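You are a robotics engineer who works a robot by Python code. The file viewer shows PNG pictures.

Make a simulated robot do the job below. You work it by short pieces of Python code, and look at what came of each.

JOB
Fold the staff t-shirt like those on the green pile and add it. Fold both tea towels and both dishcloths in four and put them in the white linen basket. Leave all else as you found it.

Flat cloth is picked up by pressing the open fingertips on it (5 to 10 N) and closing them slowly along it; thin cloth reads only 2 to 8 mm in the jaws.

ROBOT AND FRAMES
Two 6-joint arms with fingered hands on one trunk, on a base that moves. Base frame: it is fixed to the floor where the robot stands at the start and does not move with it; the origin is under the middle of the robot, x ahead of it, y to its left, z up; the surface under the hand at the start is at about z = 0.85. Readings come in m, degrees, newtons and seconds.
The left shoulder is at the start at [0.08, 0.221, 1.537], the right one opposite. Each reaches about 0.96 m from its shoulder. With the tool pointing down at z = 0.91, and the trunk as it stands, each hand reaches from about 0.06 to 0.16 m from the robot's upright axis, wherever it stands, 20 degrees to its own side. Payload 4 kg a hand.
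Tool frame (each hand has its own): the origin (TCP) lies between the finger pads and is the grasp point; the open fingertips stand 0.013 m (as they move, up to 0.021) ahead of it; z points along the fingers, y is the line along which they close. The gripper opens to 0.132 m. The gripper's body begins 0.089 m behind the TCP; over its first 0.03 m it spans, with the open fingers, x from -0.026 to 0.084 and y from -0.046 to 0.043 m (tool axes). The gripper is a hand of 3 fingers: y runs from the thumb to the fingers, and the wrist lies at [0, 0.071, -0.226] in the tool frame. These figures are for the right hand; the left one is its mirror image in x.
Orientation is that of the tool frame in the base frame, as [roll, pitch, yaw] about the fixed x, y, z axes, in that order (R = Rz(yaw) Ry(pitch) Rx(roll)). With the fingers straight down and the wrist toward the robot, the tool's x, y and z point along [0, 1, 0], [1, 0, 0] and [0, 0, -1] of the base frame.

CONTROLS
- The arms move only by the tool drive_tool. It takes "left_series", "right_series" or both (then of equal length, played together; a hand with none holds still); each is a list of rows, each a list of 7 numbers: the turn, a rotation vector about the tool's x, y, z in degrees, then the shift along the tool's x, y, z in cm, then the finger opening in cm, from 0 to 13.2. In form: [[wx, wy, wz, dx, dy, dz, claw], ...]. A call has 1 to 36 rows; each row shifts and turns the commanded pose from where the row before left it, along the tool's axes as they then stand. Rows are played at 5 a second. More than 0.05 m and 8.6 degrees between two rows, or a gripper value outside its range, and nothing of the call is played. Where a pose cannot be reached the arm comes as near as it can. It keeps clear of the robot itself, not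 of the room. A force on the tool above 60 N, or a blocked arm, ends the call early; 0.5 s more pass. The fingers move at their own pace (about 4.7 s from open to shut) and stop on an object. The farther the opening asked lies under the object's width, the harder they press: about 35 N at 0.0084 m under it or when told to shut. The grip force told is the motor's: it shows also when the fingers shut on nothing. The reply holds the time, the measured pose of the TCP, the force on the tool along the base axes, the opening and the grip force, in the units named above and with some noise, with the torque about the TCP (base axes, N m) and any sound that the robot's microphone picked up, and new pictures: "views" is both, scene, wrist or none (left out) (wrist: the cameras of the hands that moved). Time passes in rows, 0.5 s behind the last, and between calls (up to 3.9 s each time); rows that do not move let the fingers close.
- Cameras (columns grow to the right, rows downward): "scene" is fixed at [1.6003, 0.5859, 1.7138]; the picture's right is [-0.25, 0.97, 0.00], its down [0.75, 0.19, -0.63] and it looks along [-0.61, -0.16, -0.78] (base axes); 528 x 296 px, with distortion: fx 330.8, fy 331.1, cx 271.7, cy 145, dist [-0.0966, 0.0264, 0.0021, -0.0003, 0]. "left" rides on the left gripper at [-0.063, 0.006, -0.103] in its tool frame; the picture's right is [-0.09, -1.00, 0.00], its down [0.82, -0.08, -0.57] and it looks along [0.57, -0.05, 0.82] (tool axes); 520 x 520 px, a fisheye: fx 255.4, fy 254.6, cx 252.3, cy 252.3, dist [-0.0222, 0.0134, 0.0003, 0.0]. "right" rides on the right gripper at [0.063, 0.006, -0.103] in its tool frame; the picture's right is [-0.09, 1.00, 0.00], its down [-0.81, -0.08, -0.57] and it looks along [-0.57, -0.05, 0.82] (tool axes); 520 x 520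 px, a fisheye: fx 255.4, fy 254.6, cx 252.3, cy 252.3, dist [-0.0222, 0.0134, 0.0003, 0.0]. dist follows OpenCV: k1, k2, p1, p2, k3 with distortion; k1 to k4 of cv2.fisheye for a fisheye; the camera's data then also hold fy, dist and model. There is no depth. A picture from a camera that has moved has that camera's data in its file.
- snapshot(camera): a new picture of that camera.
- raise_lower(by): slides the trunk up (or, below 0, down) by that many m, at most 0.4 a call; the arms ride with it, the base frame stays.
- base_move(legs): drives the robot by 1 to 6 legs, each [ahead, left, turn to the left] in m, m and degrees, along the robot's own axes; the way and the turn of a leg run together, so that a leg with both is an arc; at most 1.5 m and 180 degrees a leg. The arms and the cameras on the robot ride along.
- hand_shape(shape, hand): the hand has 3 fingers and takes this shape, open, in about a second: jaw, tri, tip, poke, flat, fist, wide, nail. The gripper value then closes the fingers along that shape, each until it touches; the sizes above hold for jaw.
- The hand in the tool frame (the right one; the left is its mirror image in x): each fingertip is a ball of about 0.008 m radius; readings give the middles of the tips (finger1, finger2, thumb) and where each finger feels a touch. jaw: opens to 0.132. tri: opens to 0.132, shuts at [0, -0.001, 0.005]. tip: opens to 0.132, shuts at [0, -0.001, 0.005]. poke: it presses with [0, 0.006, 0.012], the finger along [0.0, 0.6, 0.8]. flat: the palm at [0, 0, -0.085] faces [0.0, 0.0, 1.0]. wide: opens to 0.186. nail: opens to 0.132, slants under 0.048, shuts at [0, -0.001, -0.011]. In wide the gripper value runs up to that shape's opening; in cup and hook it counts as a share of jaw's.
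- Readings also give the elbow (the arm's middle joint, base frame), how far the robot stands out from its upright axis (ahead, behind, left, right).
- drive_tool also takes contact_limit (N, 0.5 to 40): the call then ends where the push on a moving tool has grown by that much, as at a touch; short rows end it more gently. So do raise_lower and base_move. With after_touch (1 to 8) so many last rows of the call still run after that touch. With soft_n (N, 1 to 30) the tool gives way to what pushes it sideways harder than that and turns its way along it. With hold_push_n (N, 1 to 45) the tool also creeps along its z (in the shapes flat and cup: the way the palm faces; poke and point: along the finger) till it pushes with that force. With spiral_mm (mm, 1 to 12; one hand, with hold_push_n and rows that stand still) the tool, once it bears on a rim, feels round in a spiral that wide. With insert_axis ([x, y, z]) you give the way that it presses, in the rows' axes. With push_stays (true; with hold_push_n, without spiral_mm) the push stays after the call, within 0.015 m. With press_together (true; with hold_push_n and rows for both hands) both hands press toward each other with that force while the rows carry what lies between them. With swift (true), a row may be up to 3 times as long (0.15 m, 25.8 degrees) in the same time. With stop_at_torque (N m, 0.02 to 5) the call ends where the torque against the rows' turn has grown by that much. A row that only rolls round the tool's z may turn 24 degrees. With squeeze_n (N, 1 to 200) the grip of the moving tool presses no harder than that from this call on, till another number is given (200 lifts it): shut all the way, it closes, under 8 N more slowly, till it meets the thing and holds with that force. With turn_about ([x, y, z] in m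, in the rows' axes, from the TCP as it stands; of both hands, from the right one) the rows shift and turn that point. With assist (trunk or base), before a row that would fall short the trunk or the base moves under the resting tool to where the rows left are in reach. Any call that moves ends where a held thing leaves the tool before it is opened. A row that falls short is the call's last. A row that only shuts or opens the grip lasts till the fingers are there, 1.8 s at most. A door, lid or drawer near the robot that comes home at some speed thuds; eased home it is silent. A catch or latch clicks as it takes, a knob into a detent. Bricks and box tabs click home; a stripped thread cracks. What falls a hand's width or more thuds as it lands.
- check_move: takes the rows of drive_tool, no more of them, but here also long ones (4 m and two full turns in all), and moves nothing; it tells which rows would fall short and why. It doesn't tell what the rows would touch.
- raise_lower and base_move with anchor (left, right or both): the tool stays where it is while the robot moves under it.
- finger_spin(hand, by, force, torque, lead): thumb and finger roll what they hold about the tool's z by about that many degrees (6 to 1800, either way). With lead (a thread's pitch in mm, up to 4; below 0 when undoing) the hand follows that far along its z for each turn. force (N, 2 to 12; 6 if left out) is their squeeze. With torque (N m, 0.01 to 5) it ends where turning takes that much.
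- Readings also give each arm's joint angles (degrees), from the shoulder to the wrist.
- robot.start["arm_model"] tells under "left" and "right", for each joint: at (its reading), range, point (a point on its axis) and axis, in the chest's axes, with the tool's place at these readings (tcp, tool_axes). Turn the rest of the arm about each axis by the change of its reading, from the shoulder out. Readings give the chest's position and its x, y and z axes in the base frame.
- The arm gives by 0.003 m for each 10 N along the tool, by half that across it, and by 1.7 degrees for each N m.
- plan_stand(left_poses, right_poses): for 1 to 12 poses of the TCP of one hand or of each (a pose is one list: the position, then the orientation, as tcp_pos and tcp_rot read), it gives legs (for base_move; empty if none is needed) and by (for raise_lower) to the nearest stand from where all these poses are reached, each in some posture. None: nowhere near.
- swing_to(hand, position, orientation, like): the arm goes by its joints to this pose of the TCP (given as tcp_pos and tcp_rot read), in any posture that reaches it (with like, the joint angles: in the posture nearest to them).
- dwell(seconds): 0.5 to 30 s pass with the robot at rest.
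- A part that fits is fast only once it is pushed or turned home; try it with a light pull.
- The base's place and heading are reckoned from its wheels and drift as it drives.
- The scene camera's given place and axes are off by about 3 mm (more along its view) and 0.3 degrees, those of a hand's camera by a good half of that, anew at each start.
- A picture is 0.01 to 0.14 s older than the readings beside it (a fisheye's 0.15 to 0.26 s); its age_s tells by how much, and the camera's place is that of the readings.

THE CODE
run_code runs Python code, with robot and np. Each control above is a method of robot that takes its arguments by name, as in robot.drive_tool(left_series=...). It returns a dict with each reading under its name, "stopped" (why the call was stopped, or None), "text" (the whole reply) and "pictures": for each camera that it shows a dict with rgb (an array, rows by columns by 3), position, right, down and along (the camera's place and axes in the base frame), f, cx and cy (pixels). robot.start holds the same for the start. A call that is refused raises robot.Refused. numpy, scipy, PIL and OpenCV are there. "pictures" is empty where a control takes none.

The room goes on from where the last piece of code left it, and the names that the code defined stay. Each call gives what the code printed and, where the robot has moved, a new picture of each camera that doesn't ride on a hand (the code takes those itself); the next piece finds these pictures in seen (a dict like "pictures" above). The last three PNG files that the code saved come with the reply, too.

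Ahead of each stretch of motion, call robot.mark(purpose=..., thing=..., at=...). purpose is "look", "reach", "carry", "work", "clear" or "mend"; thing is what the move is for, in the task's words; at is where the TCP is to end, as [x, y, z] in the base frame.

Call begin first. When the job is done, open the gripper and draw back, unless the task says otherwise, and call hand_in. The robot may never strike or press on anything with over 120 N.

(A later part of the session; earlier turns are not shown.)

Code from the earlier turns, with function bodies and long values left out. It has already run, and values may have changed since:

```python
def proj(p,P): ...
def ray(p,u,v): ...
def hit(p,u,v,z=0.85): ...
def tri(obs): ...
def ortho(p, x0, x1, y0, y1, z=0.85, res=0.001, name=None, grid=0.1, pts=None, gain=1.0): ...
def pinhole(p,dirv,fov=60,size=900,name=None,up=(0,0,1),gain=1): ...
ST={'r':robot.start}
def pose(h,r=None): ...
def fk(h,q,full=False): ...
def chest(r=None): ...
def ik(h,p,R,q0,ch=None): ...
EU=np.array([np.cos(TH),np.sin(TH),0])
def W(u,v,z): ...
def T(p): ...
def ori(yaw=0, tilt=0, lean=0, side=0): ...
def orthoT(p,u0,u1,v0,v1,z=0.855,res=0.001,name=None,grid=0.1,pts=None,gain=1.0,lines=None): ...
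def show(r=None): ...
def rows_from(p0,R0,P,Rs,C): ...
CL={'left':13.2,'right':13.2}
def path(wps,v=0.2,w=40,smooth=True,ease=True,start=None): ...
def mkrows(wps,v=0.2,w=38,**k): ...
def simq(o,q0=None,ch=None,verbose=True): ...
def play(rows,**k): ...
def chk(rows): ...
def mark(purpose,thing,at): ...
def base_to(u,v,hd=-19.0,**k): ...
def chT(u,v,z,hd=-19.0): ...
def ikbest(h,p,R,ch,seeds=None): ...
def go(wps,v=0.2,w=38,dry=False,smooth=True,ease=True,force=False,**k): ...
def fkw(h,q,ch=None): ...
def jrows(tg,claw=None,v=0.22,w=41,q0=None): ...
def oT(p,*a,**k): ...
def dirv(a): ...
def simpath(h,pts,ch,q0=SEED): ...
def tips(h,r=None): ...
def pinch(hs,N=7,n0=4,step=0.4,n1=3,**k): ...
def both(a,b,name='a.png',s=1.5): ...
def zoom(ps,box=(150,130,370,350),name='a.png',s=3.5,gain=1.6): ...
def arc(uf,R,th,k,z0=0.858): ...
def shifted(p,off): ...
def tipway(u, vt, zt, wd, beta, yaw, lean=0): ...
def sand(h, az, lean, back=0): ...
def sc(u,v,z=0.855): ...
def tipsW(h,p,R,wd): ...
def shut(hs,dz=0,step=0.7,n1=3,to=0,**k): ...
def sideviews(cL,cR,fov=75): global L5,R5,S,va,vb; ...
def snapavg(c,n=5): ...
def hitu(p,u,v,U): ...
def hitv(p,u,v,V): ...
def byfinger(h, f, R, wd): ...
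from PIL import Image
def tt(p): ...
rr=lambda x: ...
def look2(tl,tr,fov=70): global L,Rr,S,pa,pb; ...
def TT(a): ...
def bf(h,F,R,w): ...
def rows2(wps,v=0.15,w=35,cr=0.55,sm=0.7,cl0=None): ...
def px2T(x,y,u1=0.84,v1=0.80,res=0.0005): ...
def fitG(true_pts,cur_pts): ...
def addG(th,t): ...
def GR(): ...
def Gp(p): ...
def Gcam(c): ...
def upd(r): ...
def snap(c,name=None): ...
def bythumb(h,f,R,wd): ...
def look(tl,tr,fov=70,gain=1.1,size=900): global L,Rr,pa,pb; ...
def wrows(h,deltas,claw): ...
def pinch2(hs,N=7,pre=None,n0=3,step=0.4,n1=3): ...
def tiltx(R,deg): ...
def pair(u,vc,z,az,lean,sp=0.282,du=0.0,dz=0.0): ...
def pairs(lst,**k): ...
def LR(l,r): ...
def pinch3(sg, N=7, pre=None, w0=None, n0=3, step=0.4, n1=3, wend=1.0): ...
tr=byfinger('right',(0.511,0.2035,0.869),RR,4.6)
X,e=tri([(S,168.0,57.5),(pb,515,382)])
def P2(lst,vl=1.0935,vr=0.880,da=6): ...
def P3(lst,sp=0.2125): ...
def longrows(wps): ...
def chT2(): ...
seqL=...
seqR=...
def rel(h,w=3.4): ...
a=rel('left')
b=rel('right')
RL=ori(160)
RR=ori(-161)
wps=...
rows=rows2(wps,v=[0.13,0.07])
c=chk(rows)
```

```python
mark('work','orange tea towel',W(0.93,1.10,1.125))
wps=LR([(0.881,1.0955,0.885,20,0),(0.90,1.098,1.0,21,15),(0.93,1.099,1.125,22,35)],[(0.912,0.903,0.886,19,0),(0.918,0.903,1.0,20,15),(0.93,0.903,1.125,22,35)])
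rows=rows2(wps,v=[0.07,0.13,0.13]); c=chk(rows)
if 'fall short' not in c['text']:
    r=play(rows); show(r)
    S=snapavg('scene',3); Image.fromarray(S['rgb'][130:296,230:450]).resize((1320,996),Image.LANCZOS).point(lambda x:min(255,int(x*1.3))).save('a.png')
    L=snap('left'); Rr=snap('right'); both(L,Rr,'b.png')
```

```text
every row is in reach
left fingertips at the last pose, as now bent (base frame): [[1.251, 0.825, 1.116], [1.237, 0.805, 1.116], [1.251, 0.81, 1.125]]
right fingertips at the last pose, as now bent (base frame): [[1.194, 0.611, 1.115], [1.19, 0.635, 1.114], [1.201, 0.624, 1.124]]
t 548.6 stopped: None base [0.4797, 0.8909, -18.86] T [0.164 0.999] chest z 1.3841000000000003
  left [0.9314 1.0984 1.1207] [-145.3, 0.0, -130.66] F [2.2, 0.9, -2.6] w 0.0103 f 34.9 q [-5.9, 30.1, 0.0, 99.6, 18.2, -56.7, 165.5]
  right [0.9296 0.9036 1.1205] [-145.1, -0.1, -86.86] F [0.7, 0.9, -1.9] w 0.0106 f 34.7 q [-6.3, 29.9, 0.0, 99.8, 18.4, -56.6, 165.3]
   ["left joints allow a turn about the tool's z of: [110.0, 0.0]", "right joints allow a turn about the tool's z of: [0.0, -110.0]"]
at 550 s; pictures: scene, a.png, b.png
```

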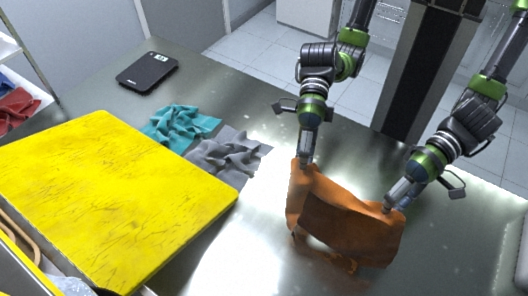

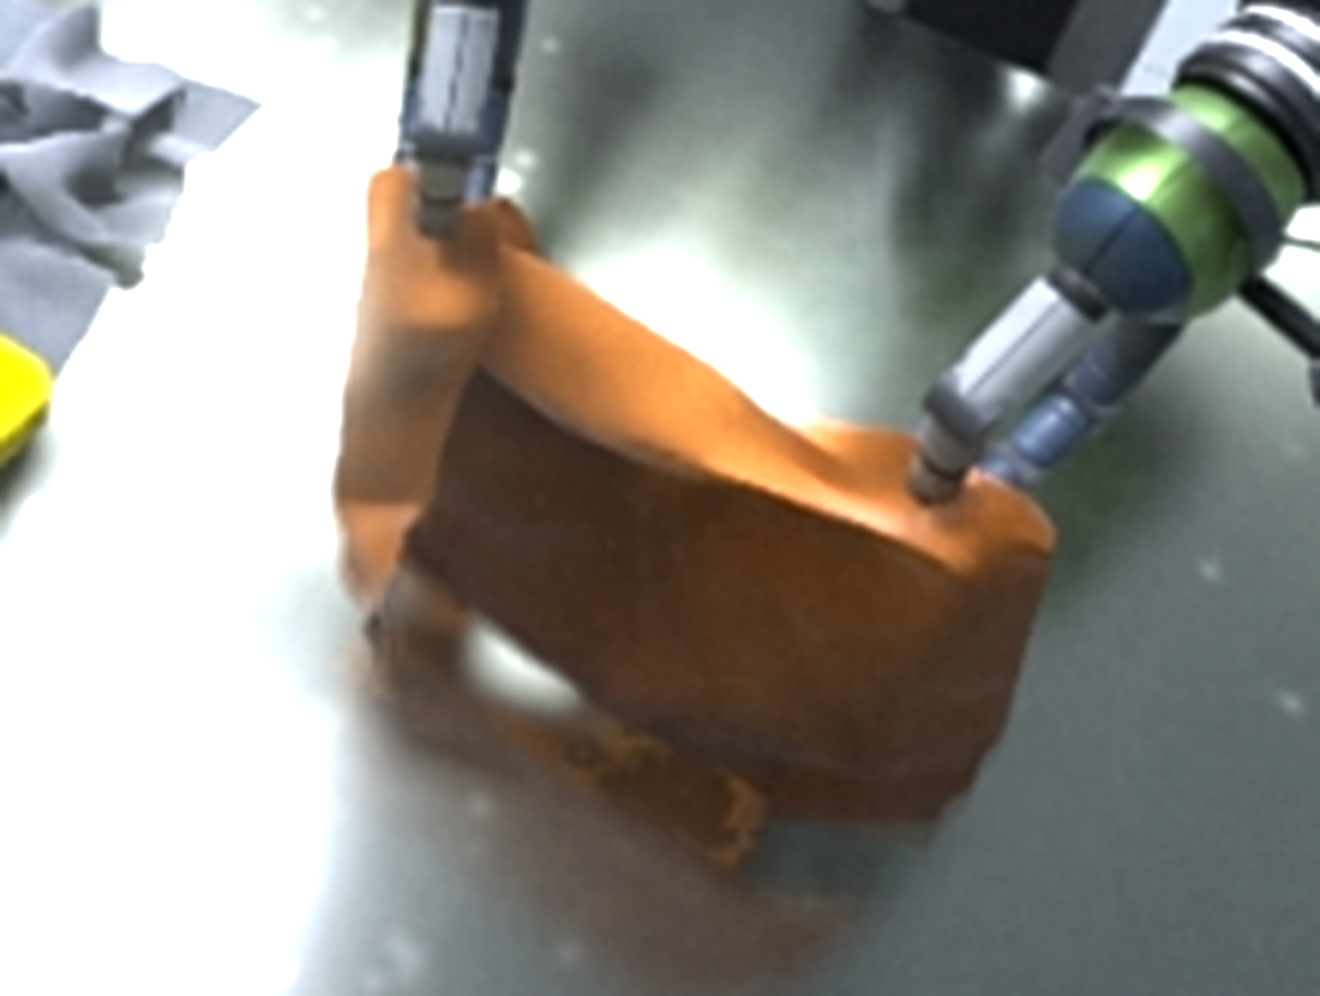

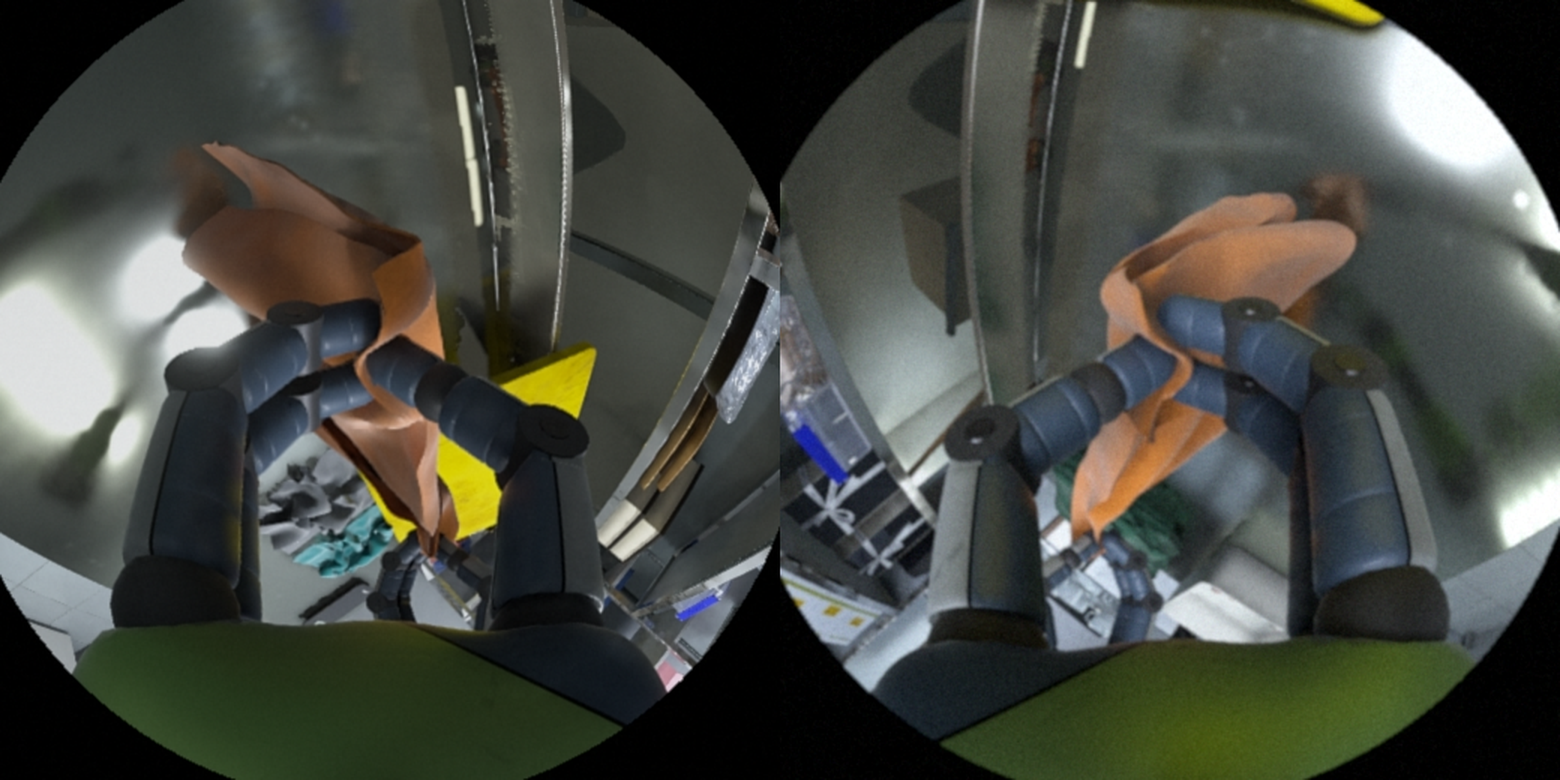

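```python
rows={'left':wrows('left',[(0,0.002,0)]*7,0),'right':wrows('right',[(0,-0.002,0)]*7,0)}
r=play(rows,contact_limit=3.5); show(r)
S=snapavg('scene',3); Image.fromarray(S['rgb'][130:296,230:450]).resize((1320,996),Image.LANCZOS).point(lambda x:min(255,int(x*1.3))).save('a.png')
L=snap('left'); Rr=snap('right')
pa=pinhole(L,W(0.94,1.10,0.98)-np.array(L['position']),fov=75,size=800,name='b.png',gain=1.6,up=EU)
pb=pinhole(Rr,W(0.94,0.90,0.98)-np.array(Rr['position']),fov=75,size=800,name='c.png',gain=1.3,up=EU)
```

```text
t 552.1 stopped: stopped in row 6 (left hand): the force on the tool changed by as much as was asked; the commanded pose now lies on the row's line, as far along as the tool got base [0.4797, 0.8909, -18.86] T [0.164 0.999] chest z 1.3842000000000003
  left [0.9311 1.1041 1.1205] [-145.3, -0.1, -130.76] F [1.1, -1.3, -2.7] w 0.0101 f 35.1 q [-5.2, 30.0, 0.0, 99.7, 19.1, -56.9, 164.9]
  right [0.9292 0.8972 1.1196] [-145.2, -0.1, -86.96] F [1.4, 3.0, -1.7] w 0.0106 f 35.2 q [-5.5, 29.7, 0.0, 100.0, 19.2, -56.8, 164.7]
   ["left joints allow a turn about the tool's z of: [110.0, 0.0]", "right joints allow a turn about the tool's z of: [0.0, -110.0]"]
at 553 s; pictures: scene, a.png, b.png, c.png
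```

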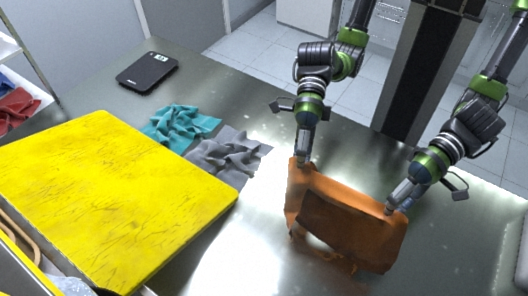

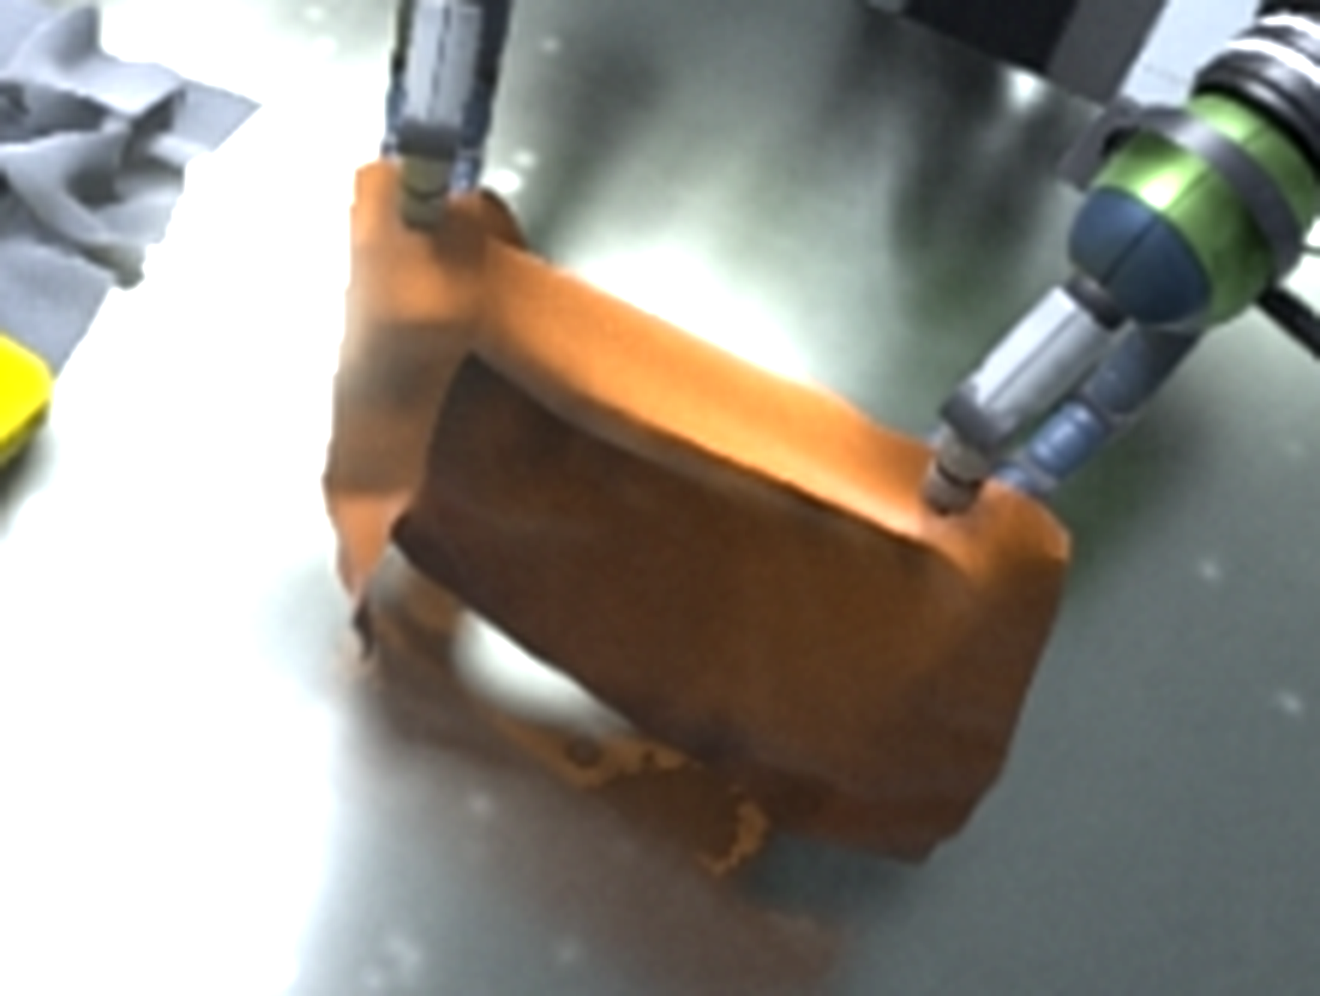

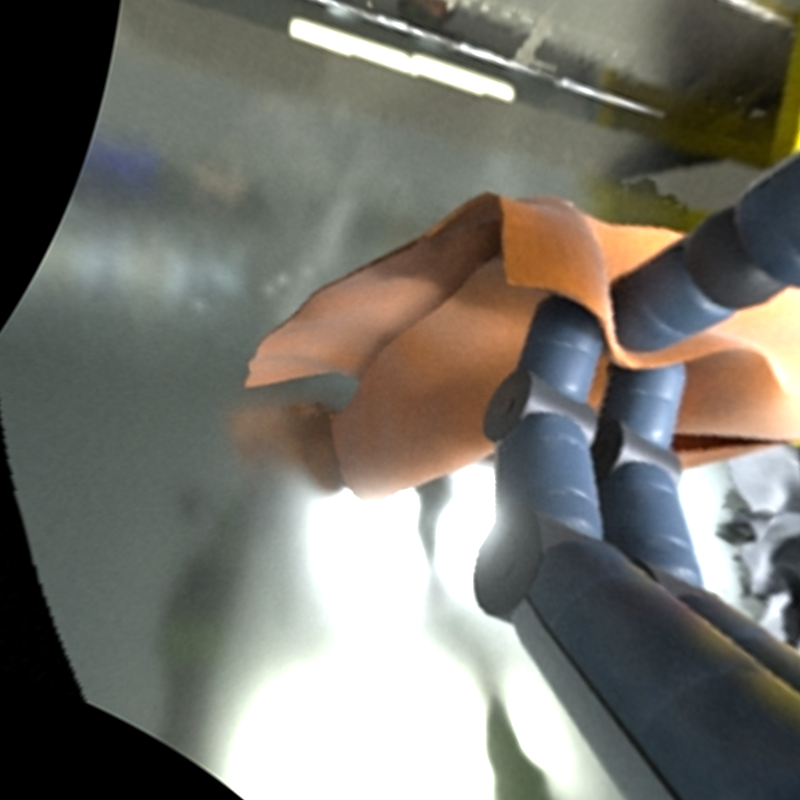

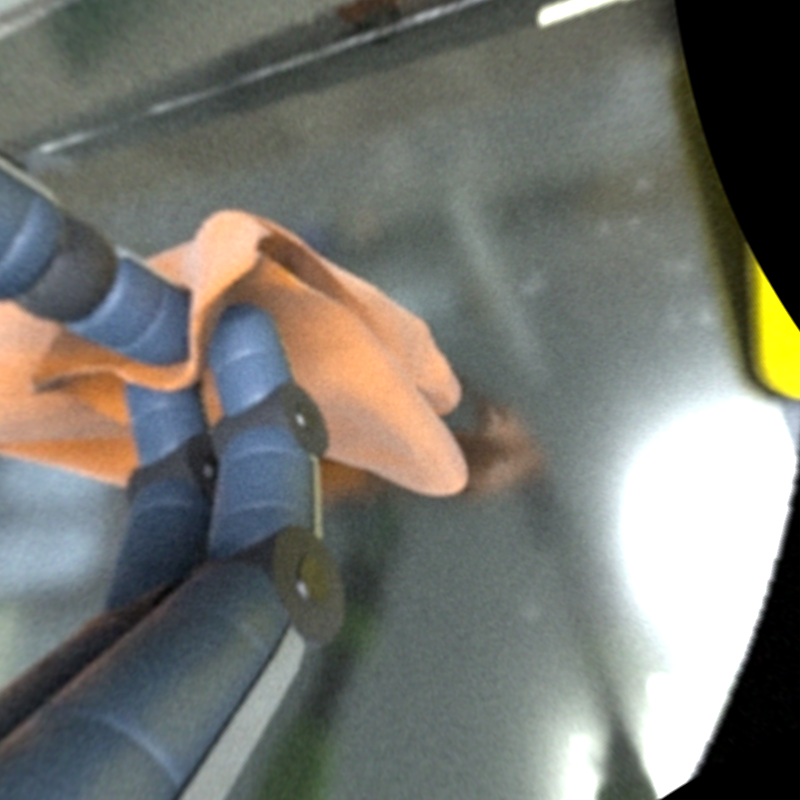

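```python
mark('work','orange tea towel',W(0.665,1.10,0.877))
def P4(lst,sp=0.205,vc=1.0005):
    return LR([(u+0.001,vc+sp/2,z,a,ln) for u,z,a,ln in lst],[(u,vc-sp/2,z,a,ln) for u,z,a,ln in lst])
wps=P4([(0.895,1.095,22,37),(0.78,0.985,22,45),(0.695,0.90,22,52),(0.66,0.879,22,55)])
rows=rows2(wps,v=[0.10,0.12,0.11,0.07]); c=chk(rows)
if 'fall short' not in c['text']:
    r=play(rows); show(r)
    S=snapavg('scene',4); 
    orthoT(S,0.50,1.05,0.74,1.26,z=0.855,res=0.0006,gain=1.15,grid=0.05,name='a.png')
    L=snap('left'); Rr=snap('right'); both(L,Rr,'b.png')
```

```text
every row is in reach
left fingertips at the last pose, as now bent (base frame): [[0.993, 0.895, 0.873], [0.978, 0.876, 0.873], [0.989, 0.883, 0.884]]
right fingertips at the last pose, as now bent (base frame): [[0.935, 0.673, 0.872], [0.932, 0.697, 0.87], [0.938, 0.685, 0.883]]
t 557.0 stopped: None base [0.4797, 0.8909, -18.86] T [0.164 0.999] chest z 1.3842000000000003
  left [0.6609 1.1038 0.8794] [-125.2, 0.3, -131.16] F [2.3, -0.5, -2.7] w 0.0096 f 35.0 q [-8.7, -25.8, 0.0, 108.9, 130.3, -17.9, 49.1]
  right [0.6608 0.8974 0.8784] [-124.9, 0.2, -86.96] F [1.4, 3.8, -3.4] w 0.0106 f 35.2 q [-9.6, -25.7, 0.0, 108.5, 134.4, -17.5, 45.6]
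   ["left joints allow a turn about the tool's z of: [330.0, 0.0]", "right joints allow a turn about the tool's z of: [0.0, -330.0]"]
at 557 s; pictures: scene, a.png, b.png
```

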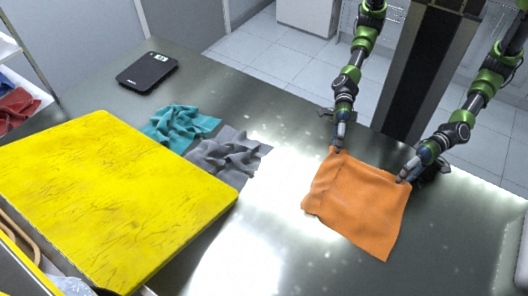

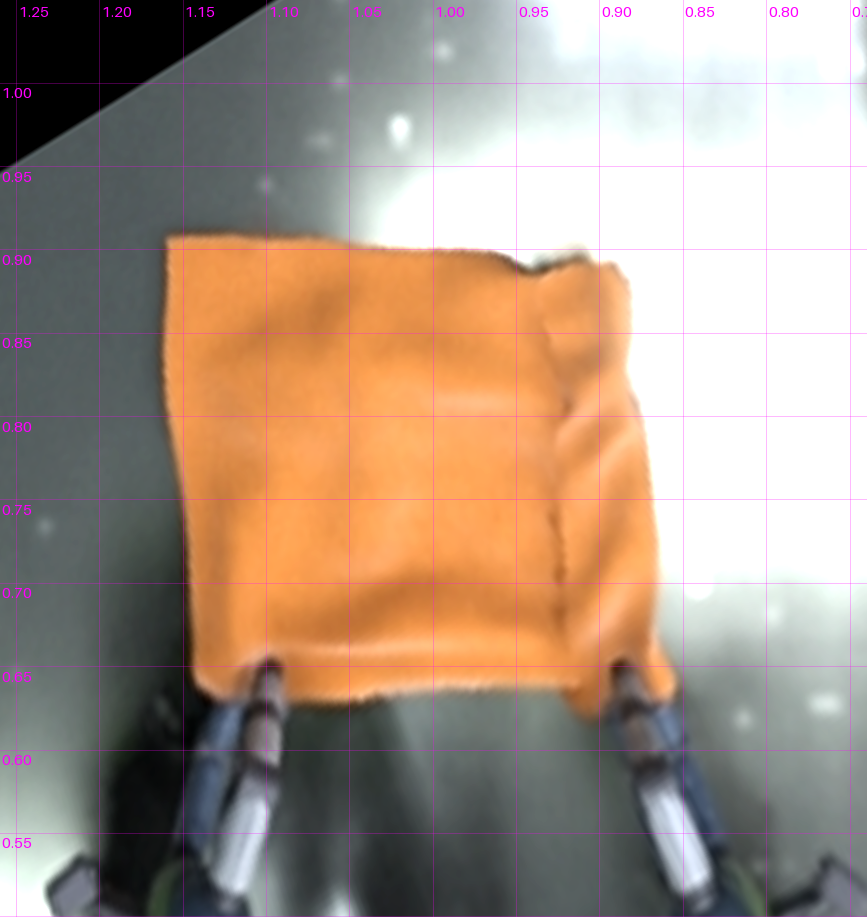

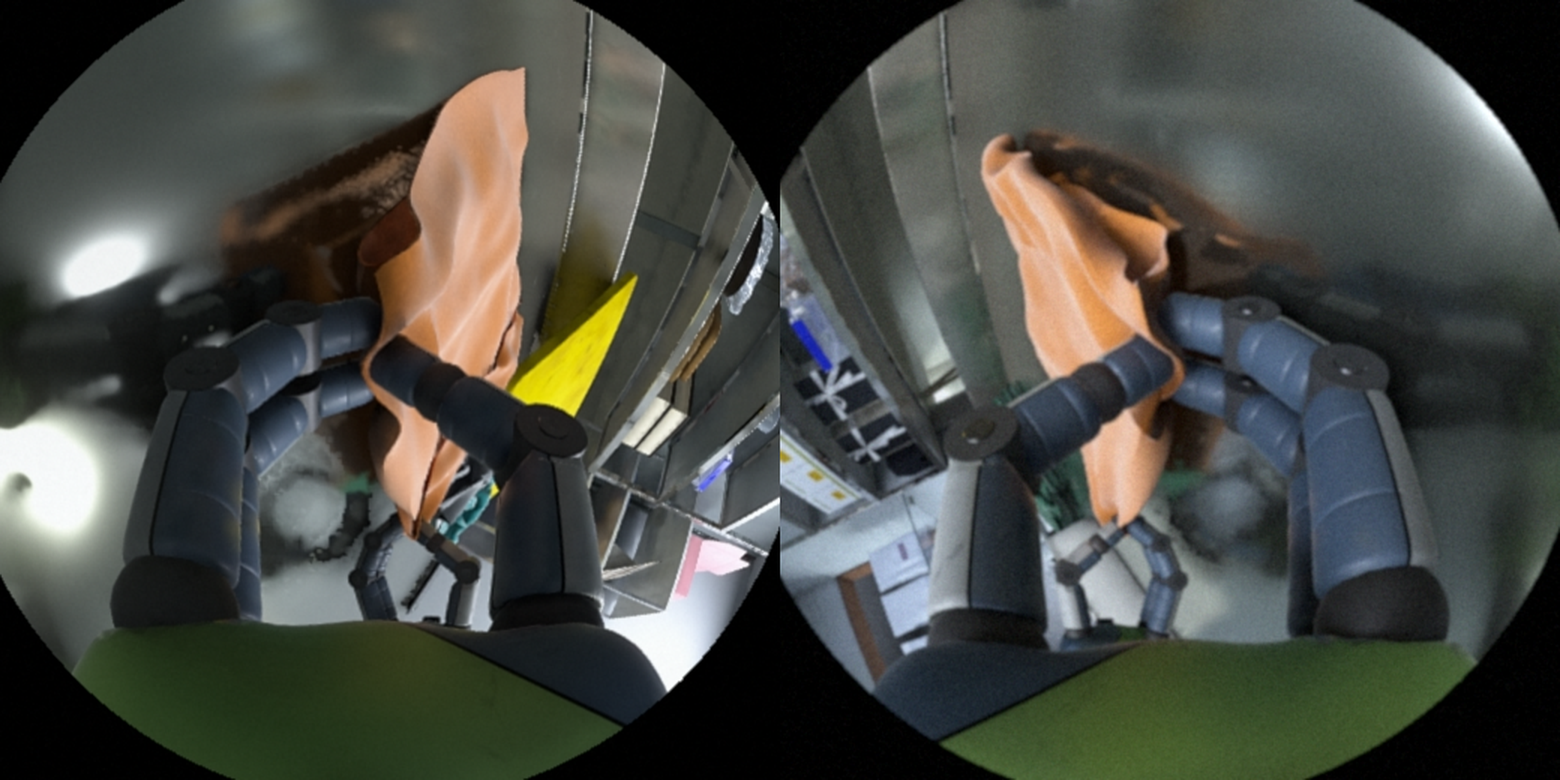

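```python
mark('reach','orange tea towel',W(0.69,1.005,0.96))
a=rel('left',3.2); b=rel('right',3.2)
wps={'left':[a,(a[0]+W(-0.035,0.02,0.012),sand('left',-26,52),4.0),(W(0.635,1.13,0.95),sand('left',-50,28),5.5),(W(0.665,1.09,0.965),ori(105,0,8),5.8),(W(0.685,1.02,0.96),ori(90),5.8)],
     'right':[b,(b[0]+W(-0.035,-0.02,0.012),sand('right',26,52),4.0),(W(0.66,0.87,0.95),sand('right',50,28),5.5),(W(0.79,0.91,0.965),ori(-105,0,8),5.8),(W(0.86,0.995,0.96),ori(-90),5.8)]}
rows=rows2(wps,v=[0.05,0.07,0.15,0.16,0.14]); print(len(rows['left'])); c=chk(rows)
if 'fall short' not in c['text']:
    r=play(rows); show(r)
    S=snapavg('scene',4); 
    orthoT(S,0.55,1.0,0.78,1.22,z=0.856,res=0.0006,gain=1.15,grid=0.05,name='a.png')
    L=snapavg('left',2); Rr=snapavg('right',2)
    i1=orthoT(L,0.55,1.0,0.78,1.22,z=0.856,res=0.0006,gain=1.3,grid=0.05,name='b.png')
    i2=orthoT(Rr,0.55,1.0,0.78,1.22,z=0.856,res=0.0006,gain=1.1,grid=0.05,name='c.png')
```

```text
24
every row is in reach
left fingertips at the last pose, as now bent (base frame): [[1.003, 0.801, 0.958], [0.98, 0.807, 0.958], [0.988, 0.793, 0.961]]
right fingertips at the last pose, as now bent (base frame): [[1.163, 0.721, 0.959], [1.14, 0.726, 0.958], [1.154, 0.734, 0.962]]
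t 562.4 stopped: None base [0.4797, 0.8909, -18.86] T [0.164 0.999] chest z 1.3841000000000003
  left [0.6852 1.0205 0.9602] [-179.7, 0.1, 161.14] F [-0.1, 1.0, 1.2] w 0.0574 f 0.1 q [-16.5, 16.4, 0.0, 106.1, 39.7, -104.6, 123.1]
  right [0.86   0.9962 0.9603] [179.5, -0.1, -18.86] F [-0.5, -0.3, -0.2] w 0.0571 f 0.1 q [-13.8, 43.4, 0.0, 61.5, 38.2, -92.8, 109.6]
   ["left joints allow a turn about the tool's z of: [20.0, -50.0]", "right joints allow a turn about the tool's z of: [60.0, -50.0]"]
at 562 s; pictures: scene, a.png, b.png, c.png
```

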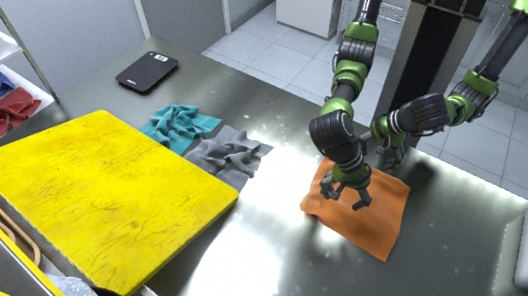

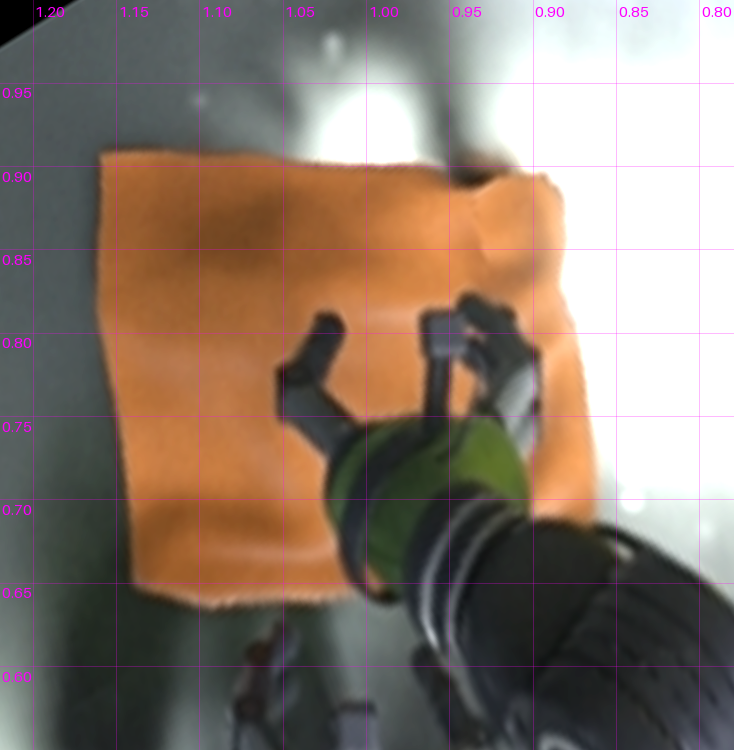

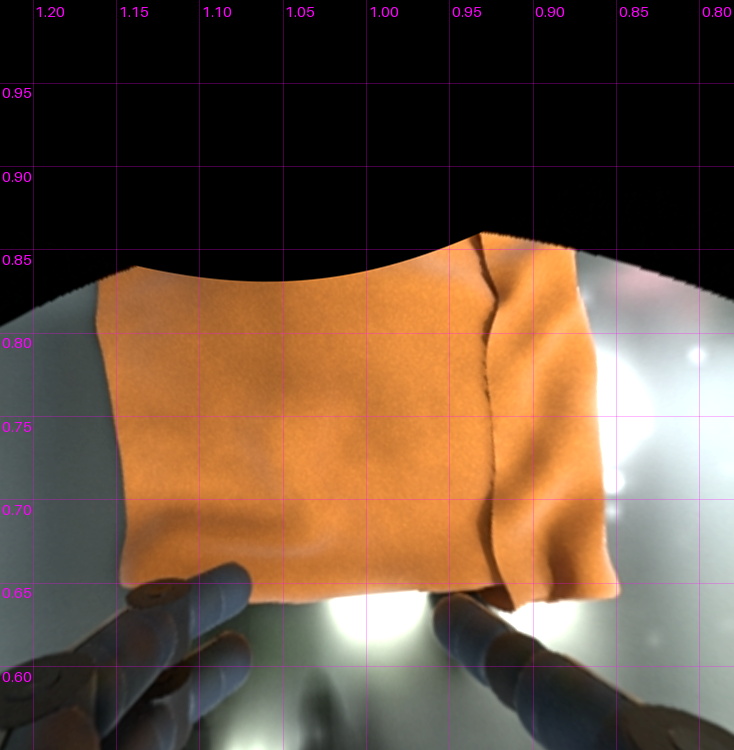

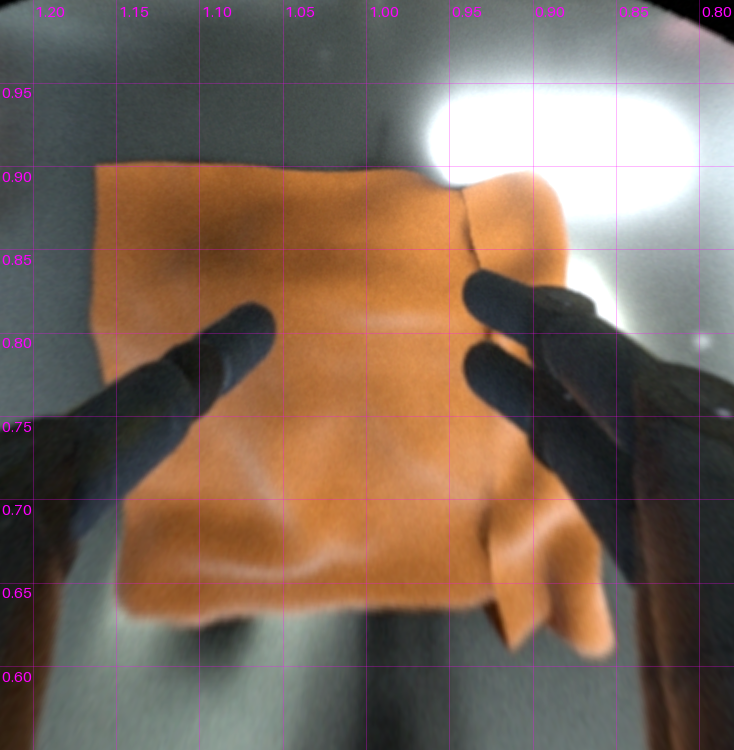

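```python
L=snapavg('left',6); Rr=snapavg('right',6); S=snapavg('scene',12)
pa=pinhole(L,W(0.68,0.90,0.86)-np.array(L['position']),fov=36,size=900,name='a.png',gain=1.3)
pb=pinhole(Rr,W(0.88,0.915,0.86)-np.array(Rr['position']),fov=36,size=900,name='b.png',gain=1.1)
pc=pinhole(S,W(0.88,0.92,0.86)-np.array(S['position']),fov=9,size=900,name='c.png',gain=1.2)
print(tt(L['position']),tt(Rr['position']))
```

```text
[0.748 1.026 1.063] [0.921 0.991 1.063]
at 562 s; pictures: a.png, b.png, c.png
```

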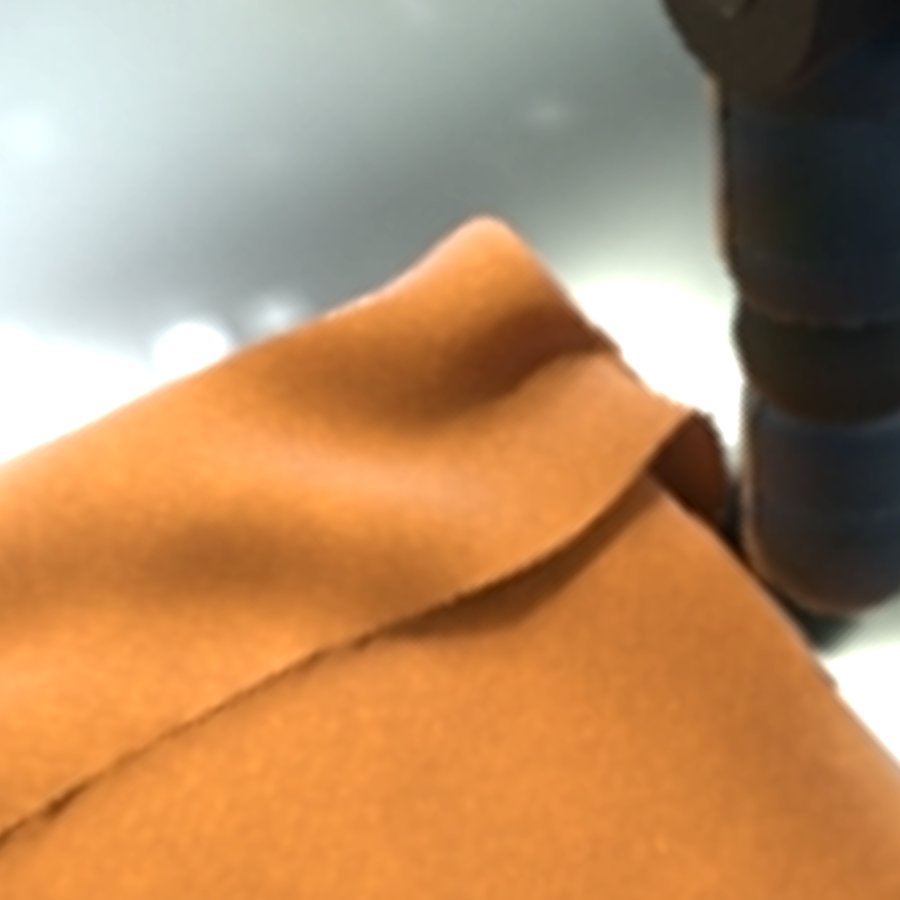

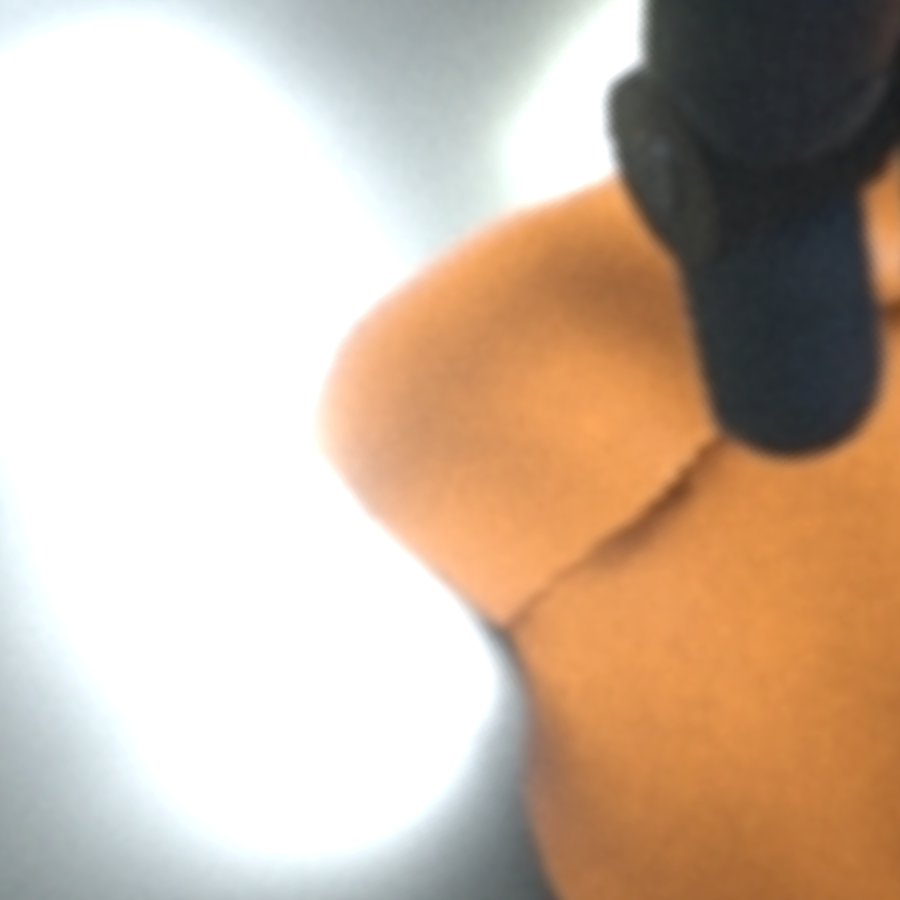

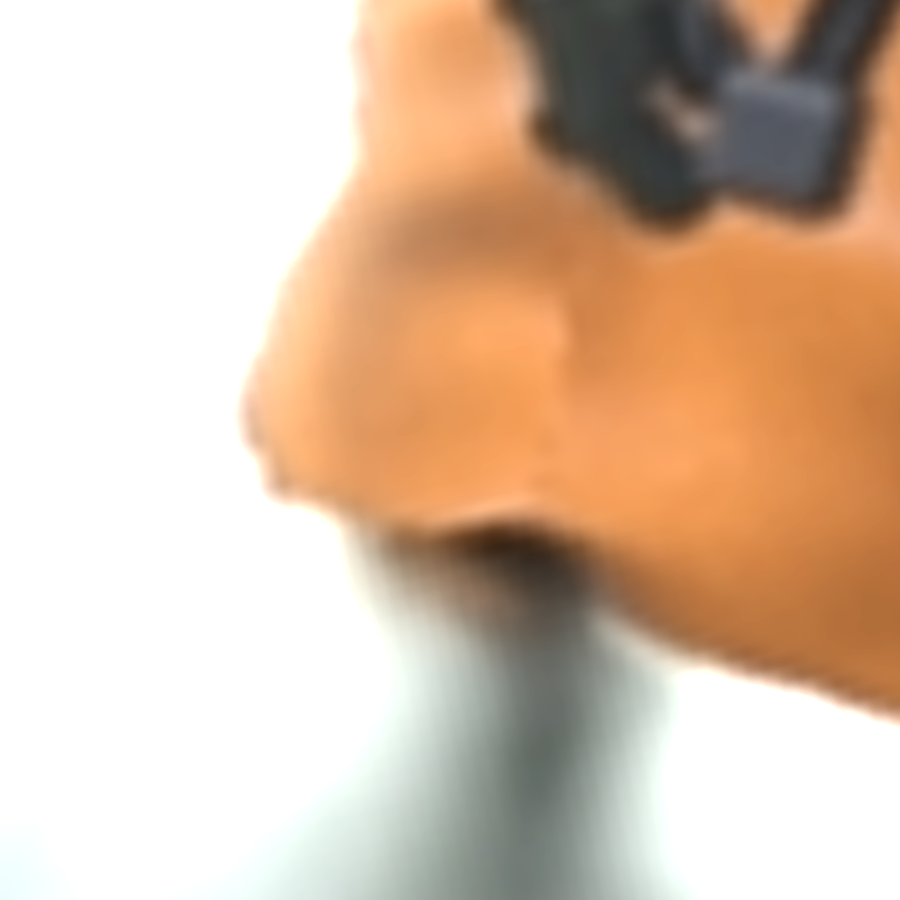

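```python
X,e=tri([(pa,693,409),(Rr,*proj(Rr,W(0.612,0.912,0.856)))]); print('loop',tt(X),e)
mark('mend','orange tea towel',W(0.678,0.922,0.865))
RL=ori(92); RR=ori(-92)
tr=byfinger('right',(0.680,0.897,0.878),RR,3.4)
wps={'left':[(W(0.685,1.085,0.945),RL,5.8),(W(0.685,1.095,0.91),RL,5.8),(W(0.685,1.095,0.877),RL,5.8)],
     'right':[(W(0.77,0.925,0.955),RR,4.6),(tr[0]+W(0.005,0,0.04),RR,3.4),tr]}
rows=rows2(wps,v=[0.15,0.13,0.07]); c=chk(rows)
if 'fall short' not in c['text']:
    r=play(rows); show(r); print(np.round(tips('left'),3),np.round(tips('right'),3))
    look((0.68,1.0,0.86),(0.675,0.92,0.865),fov=60,gain=1.2)
```

```text
Traceback (most recent call last):
  File "code218", line 1, in <module>
    X,e=tri([(pa,693,409),(Rr,*proj(Rr,W(0.612,0.912,0.856)))]); print('loop',tt(X),e)
        ~~~^^^^^^^^^^^^^^^^^^^^^^^^^^^^^^^^^^^^^^^^^^^^^^^^^^^^
  File "code2", line 39, in tri
    d=ray(p,u,v); M=np.eye(3)-np.outer(d,d); A+=M; b+=M@p['position']
  File "code2", line 31, in ray
    d=c[0]*p['right']+c[1]*p['down']+c[2]*p['along']
      ~~~~^~~~~~~~~~~
TypeError: can't multiply sequence by non-int of type 'numpy.float64'
at 562 s; pictures: none, as the robot has not moved
```

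```python
mark('mend','orange tea towel',W(0.678,0.922,0.865))
RL=ori(92); RR=ori(-92)
tr=byfinger('right',(0.680,0.897,0.885),RR,3.4)
wps={'left':[(W(0.685,1.085,0.945),RL,5.8),(W(0.685,1.095,0.91),RL,5.8),(W(0.685,1.095,0.879),RL,5.8)],
     'right':[(W(0.77,0.925,0.955),RR,4.6),(tr[0]+W(0.005,0,0.035),RR,3.4),tr]}
rows=rows2(wps,v=[0.15,0.13,0.07]); c=chk(rows)
if 'fall short' not in c['text']:
    r=play(rows); show(r); print(np.round(tips('left'),3),np.round(tips('right'),3))
    look((0.68,1.0,0.86),(0.675,0.92,0.865),fov=60,gain=1.2)
```

```text
every row is in reach
left fingertips at the last pose, as now bent (base frame): [[1.028, 0.904, 0.874], [1.004, 0.909, 0.874], [1.0, 0.833, 0.875]]
right fingertips at the last pose, as now bent (base frame): [[0.963, 0.665, 0.884], [0.94, 0.672, 0.884], [0.972, 0.741, 0.886]]
t 565.0 stopped: None base [0.4797, 0.8909, -18.86] T [0.164 0.999] chest z 1.3842000000000003
  left [0.6853 1.0946 0.8786] [179.8, 0.2, 162.84] F [-0.3, 0.7, 1.3] w 0.0574 f 0.1 q [-7.3, 9.9, 0.0, 100.6, 39.9, -99.8, 109.9]
  right [0.6808 0.9227 0.8892] [-179.8, -0.2, -21.06] F [0.0, -0.3, 0.0] w 0.0355 f 0.0 q [-9.7, 10.0, 0.0, 102.3, 39.8, -99.4, 112.9]
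   ["left joints allow a turn about the tool's z of: [20.0, -60.0]", "right joints allow a turn about the tool's z of: [60.0, -20.0]"]
[[0.696 1.131 0.874]
 [0.672 1.132 0.874]
 [0.686 1.057 0.874]] [[0.692 0.897 0.884]
 [0.668 0.897 0.885]
 [0.682 0.949 0.885]]
at 565 s; pictures: scene, a.png, b.png
```

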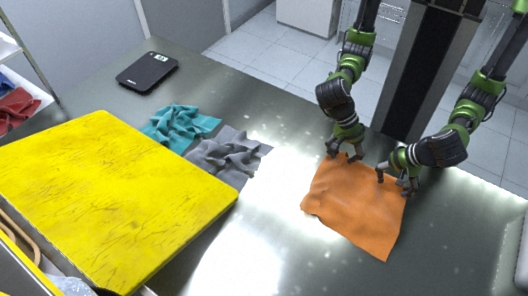

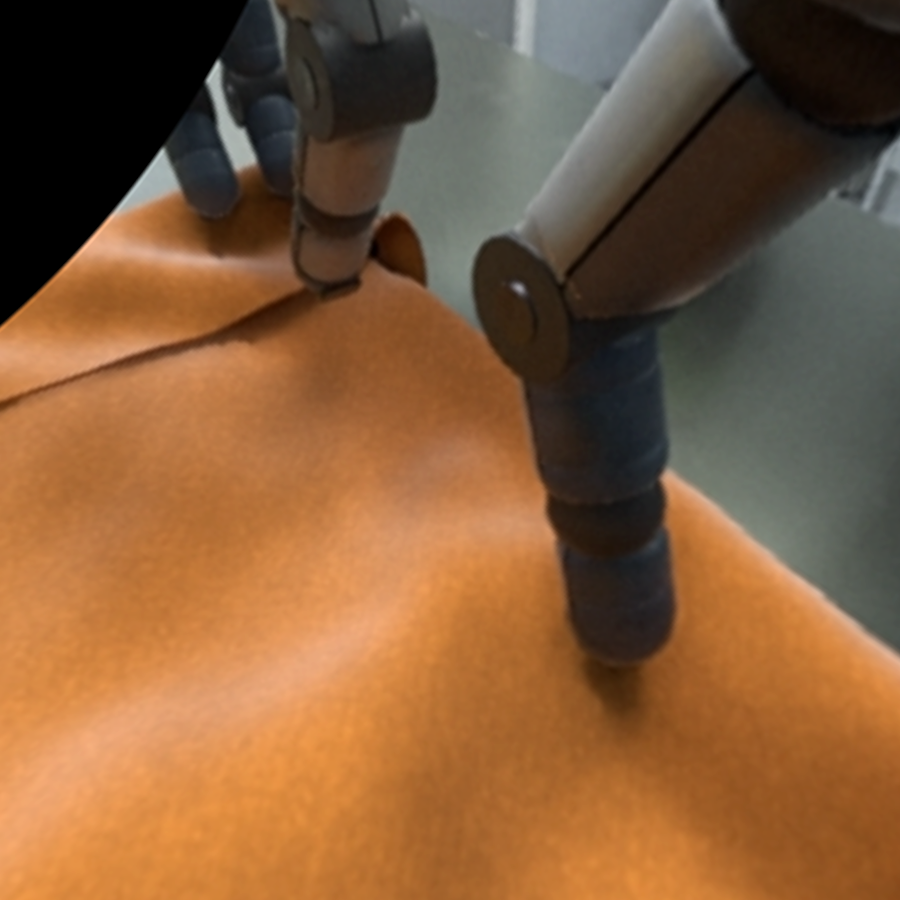

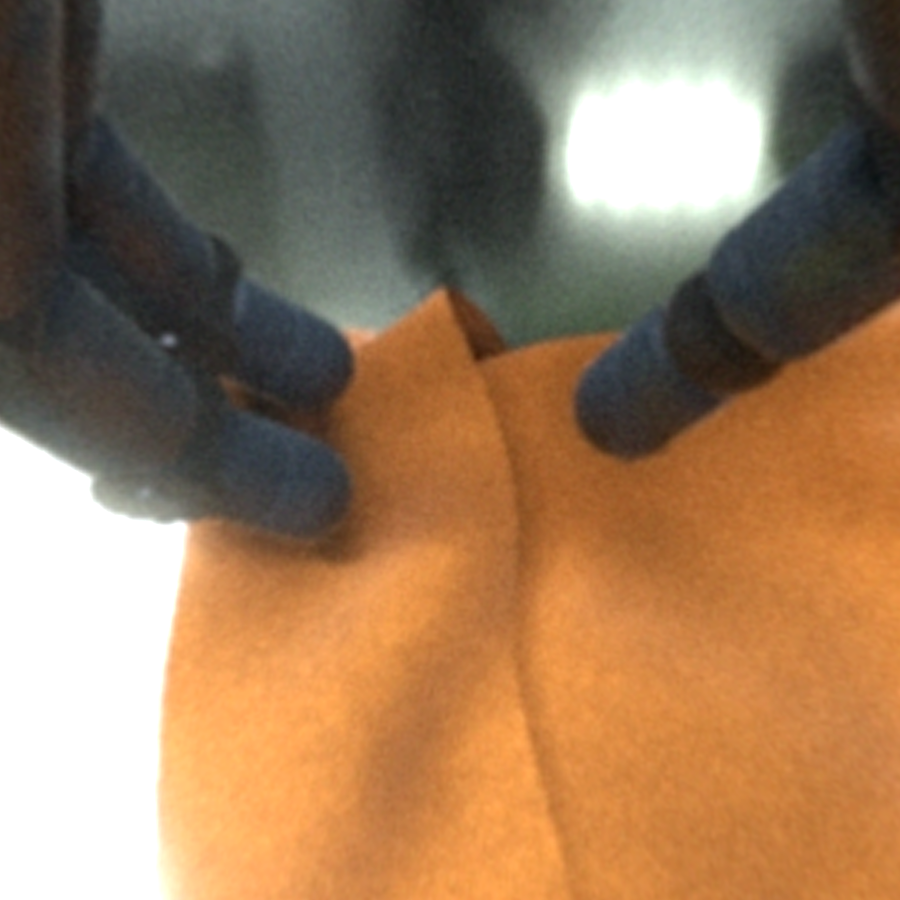

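```python
def pinchx(sg,N,pre,hold=(),n0=3,step=0.4,n1=3,wend=0.8):
    hs=list(sg); w0={h:CL[h] for h in hs}
    n=max(int(np.ceil(w0[h]/step)) for h in hs); rows={}
    for h in hs:
        d=pre.get(h,(0,0,0))
        rows[h]=wrows(h,[tuple(np.array(d)/2)]*2+[(0,0,0)]*(n0-1),w0[h]); wp_=w0[h]
        for i in range(n):
            w_=max(0,w0[h]*(1-(i+1)/n)); dy=sg[h]*(max(wp_,wend)-max(w_,wend))/2; wp_=w_
            rows[h].append([0,0,0,0,float(dy),0,float(w_)])
        rows[h]+=[[0,0,0,0,0,0,0]]*n1
    m=len(rows[hs[0]])
    for h in hold:
        d=pre.get(h,(0,0,0)); rows[h]=wrows(h,[tuple(np.array(d)/2)]*2+[(0,0,0)]*(m-2),CL[h])
    r=play(rows,hold_push_n=N); show(r); return r
r=pinchx({'right':+1},4.5,{'right':(-0.002,0,-0.018),'left':(0,0,-0.010)},hold=('left',),n0=4)
look((0.675,0.92,0.865),(0.675,0.905,0.865),fov=50,gain=1.25)
```

```text
t 568.6 stopped: None base [0.4797, 0.8909, -18.86] T [0.164 0.999] chest z 1.3842000000000003
  left [0.6855 1.0926 0.866 ] [-179.8, 0.3, 162.74] F [-2.2, -6.3, 3.0] w 0.054 f 1.3 q [-7.4, 9.5, 0.0, 98.8, 40.0, -98.0, 108.5]
  right [0.6788 0.9119 0.8657] [-179.2, 0.0, -20.76] F [2.1, 7.4, 3.8] w 0.011 f 35.2 q [-8.0, 8.7, 0.0, 99.7, 40.5, -97.6, 109.2]
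   ['left_mean force: [-2.21, -6.48, 1.9]', 'right_mean force: [2.54, 8.23, 4.77]', "left joints allow a turn about the tool's z of: [30.0, -60.0]", "right joints allow a turn about the tool's z of: [60.0, -30.0]"]
at 569 s; pictures: scene, a.png, b.png
```

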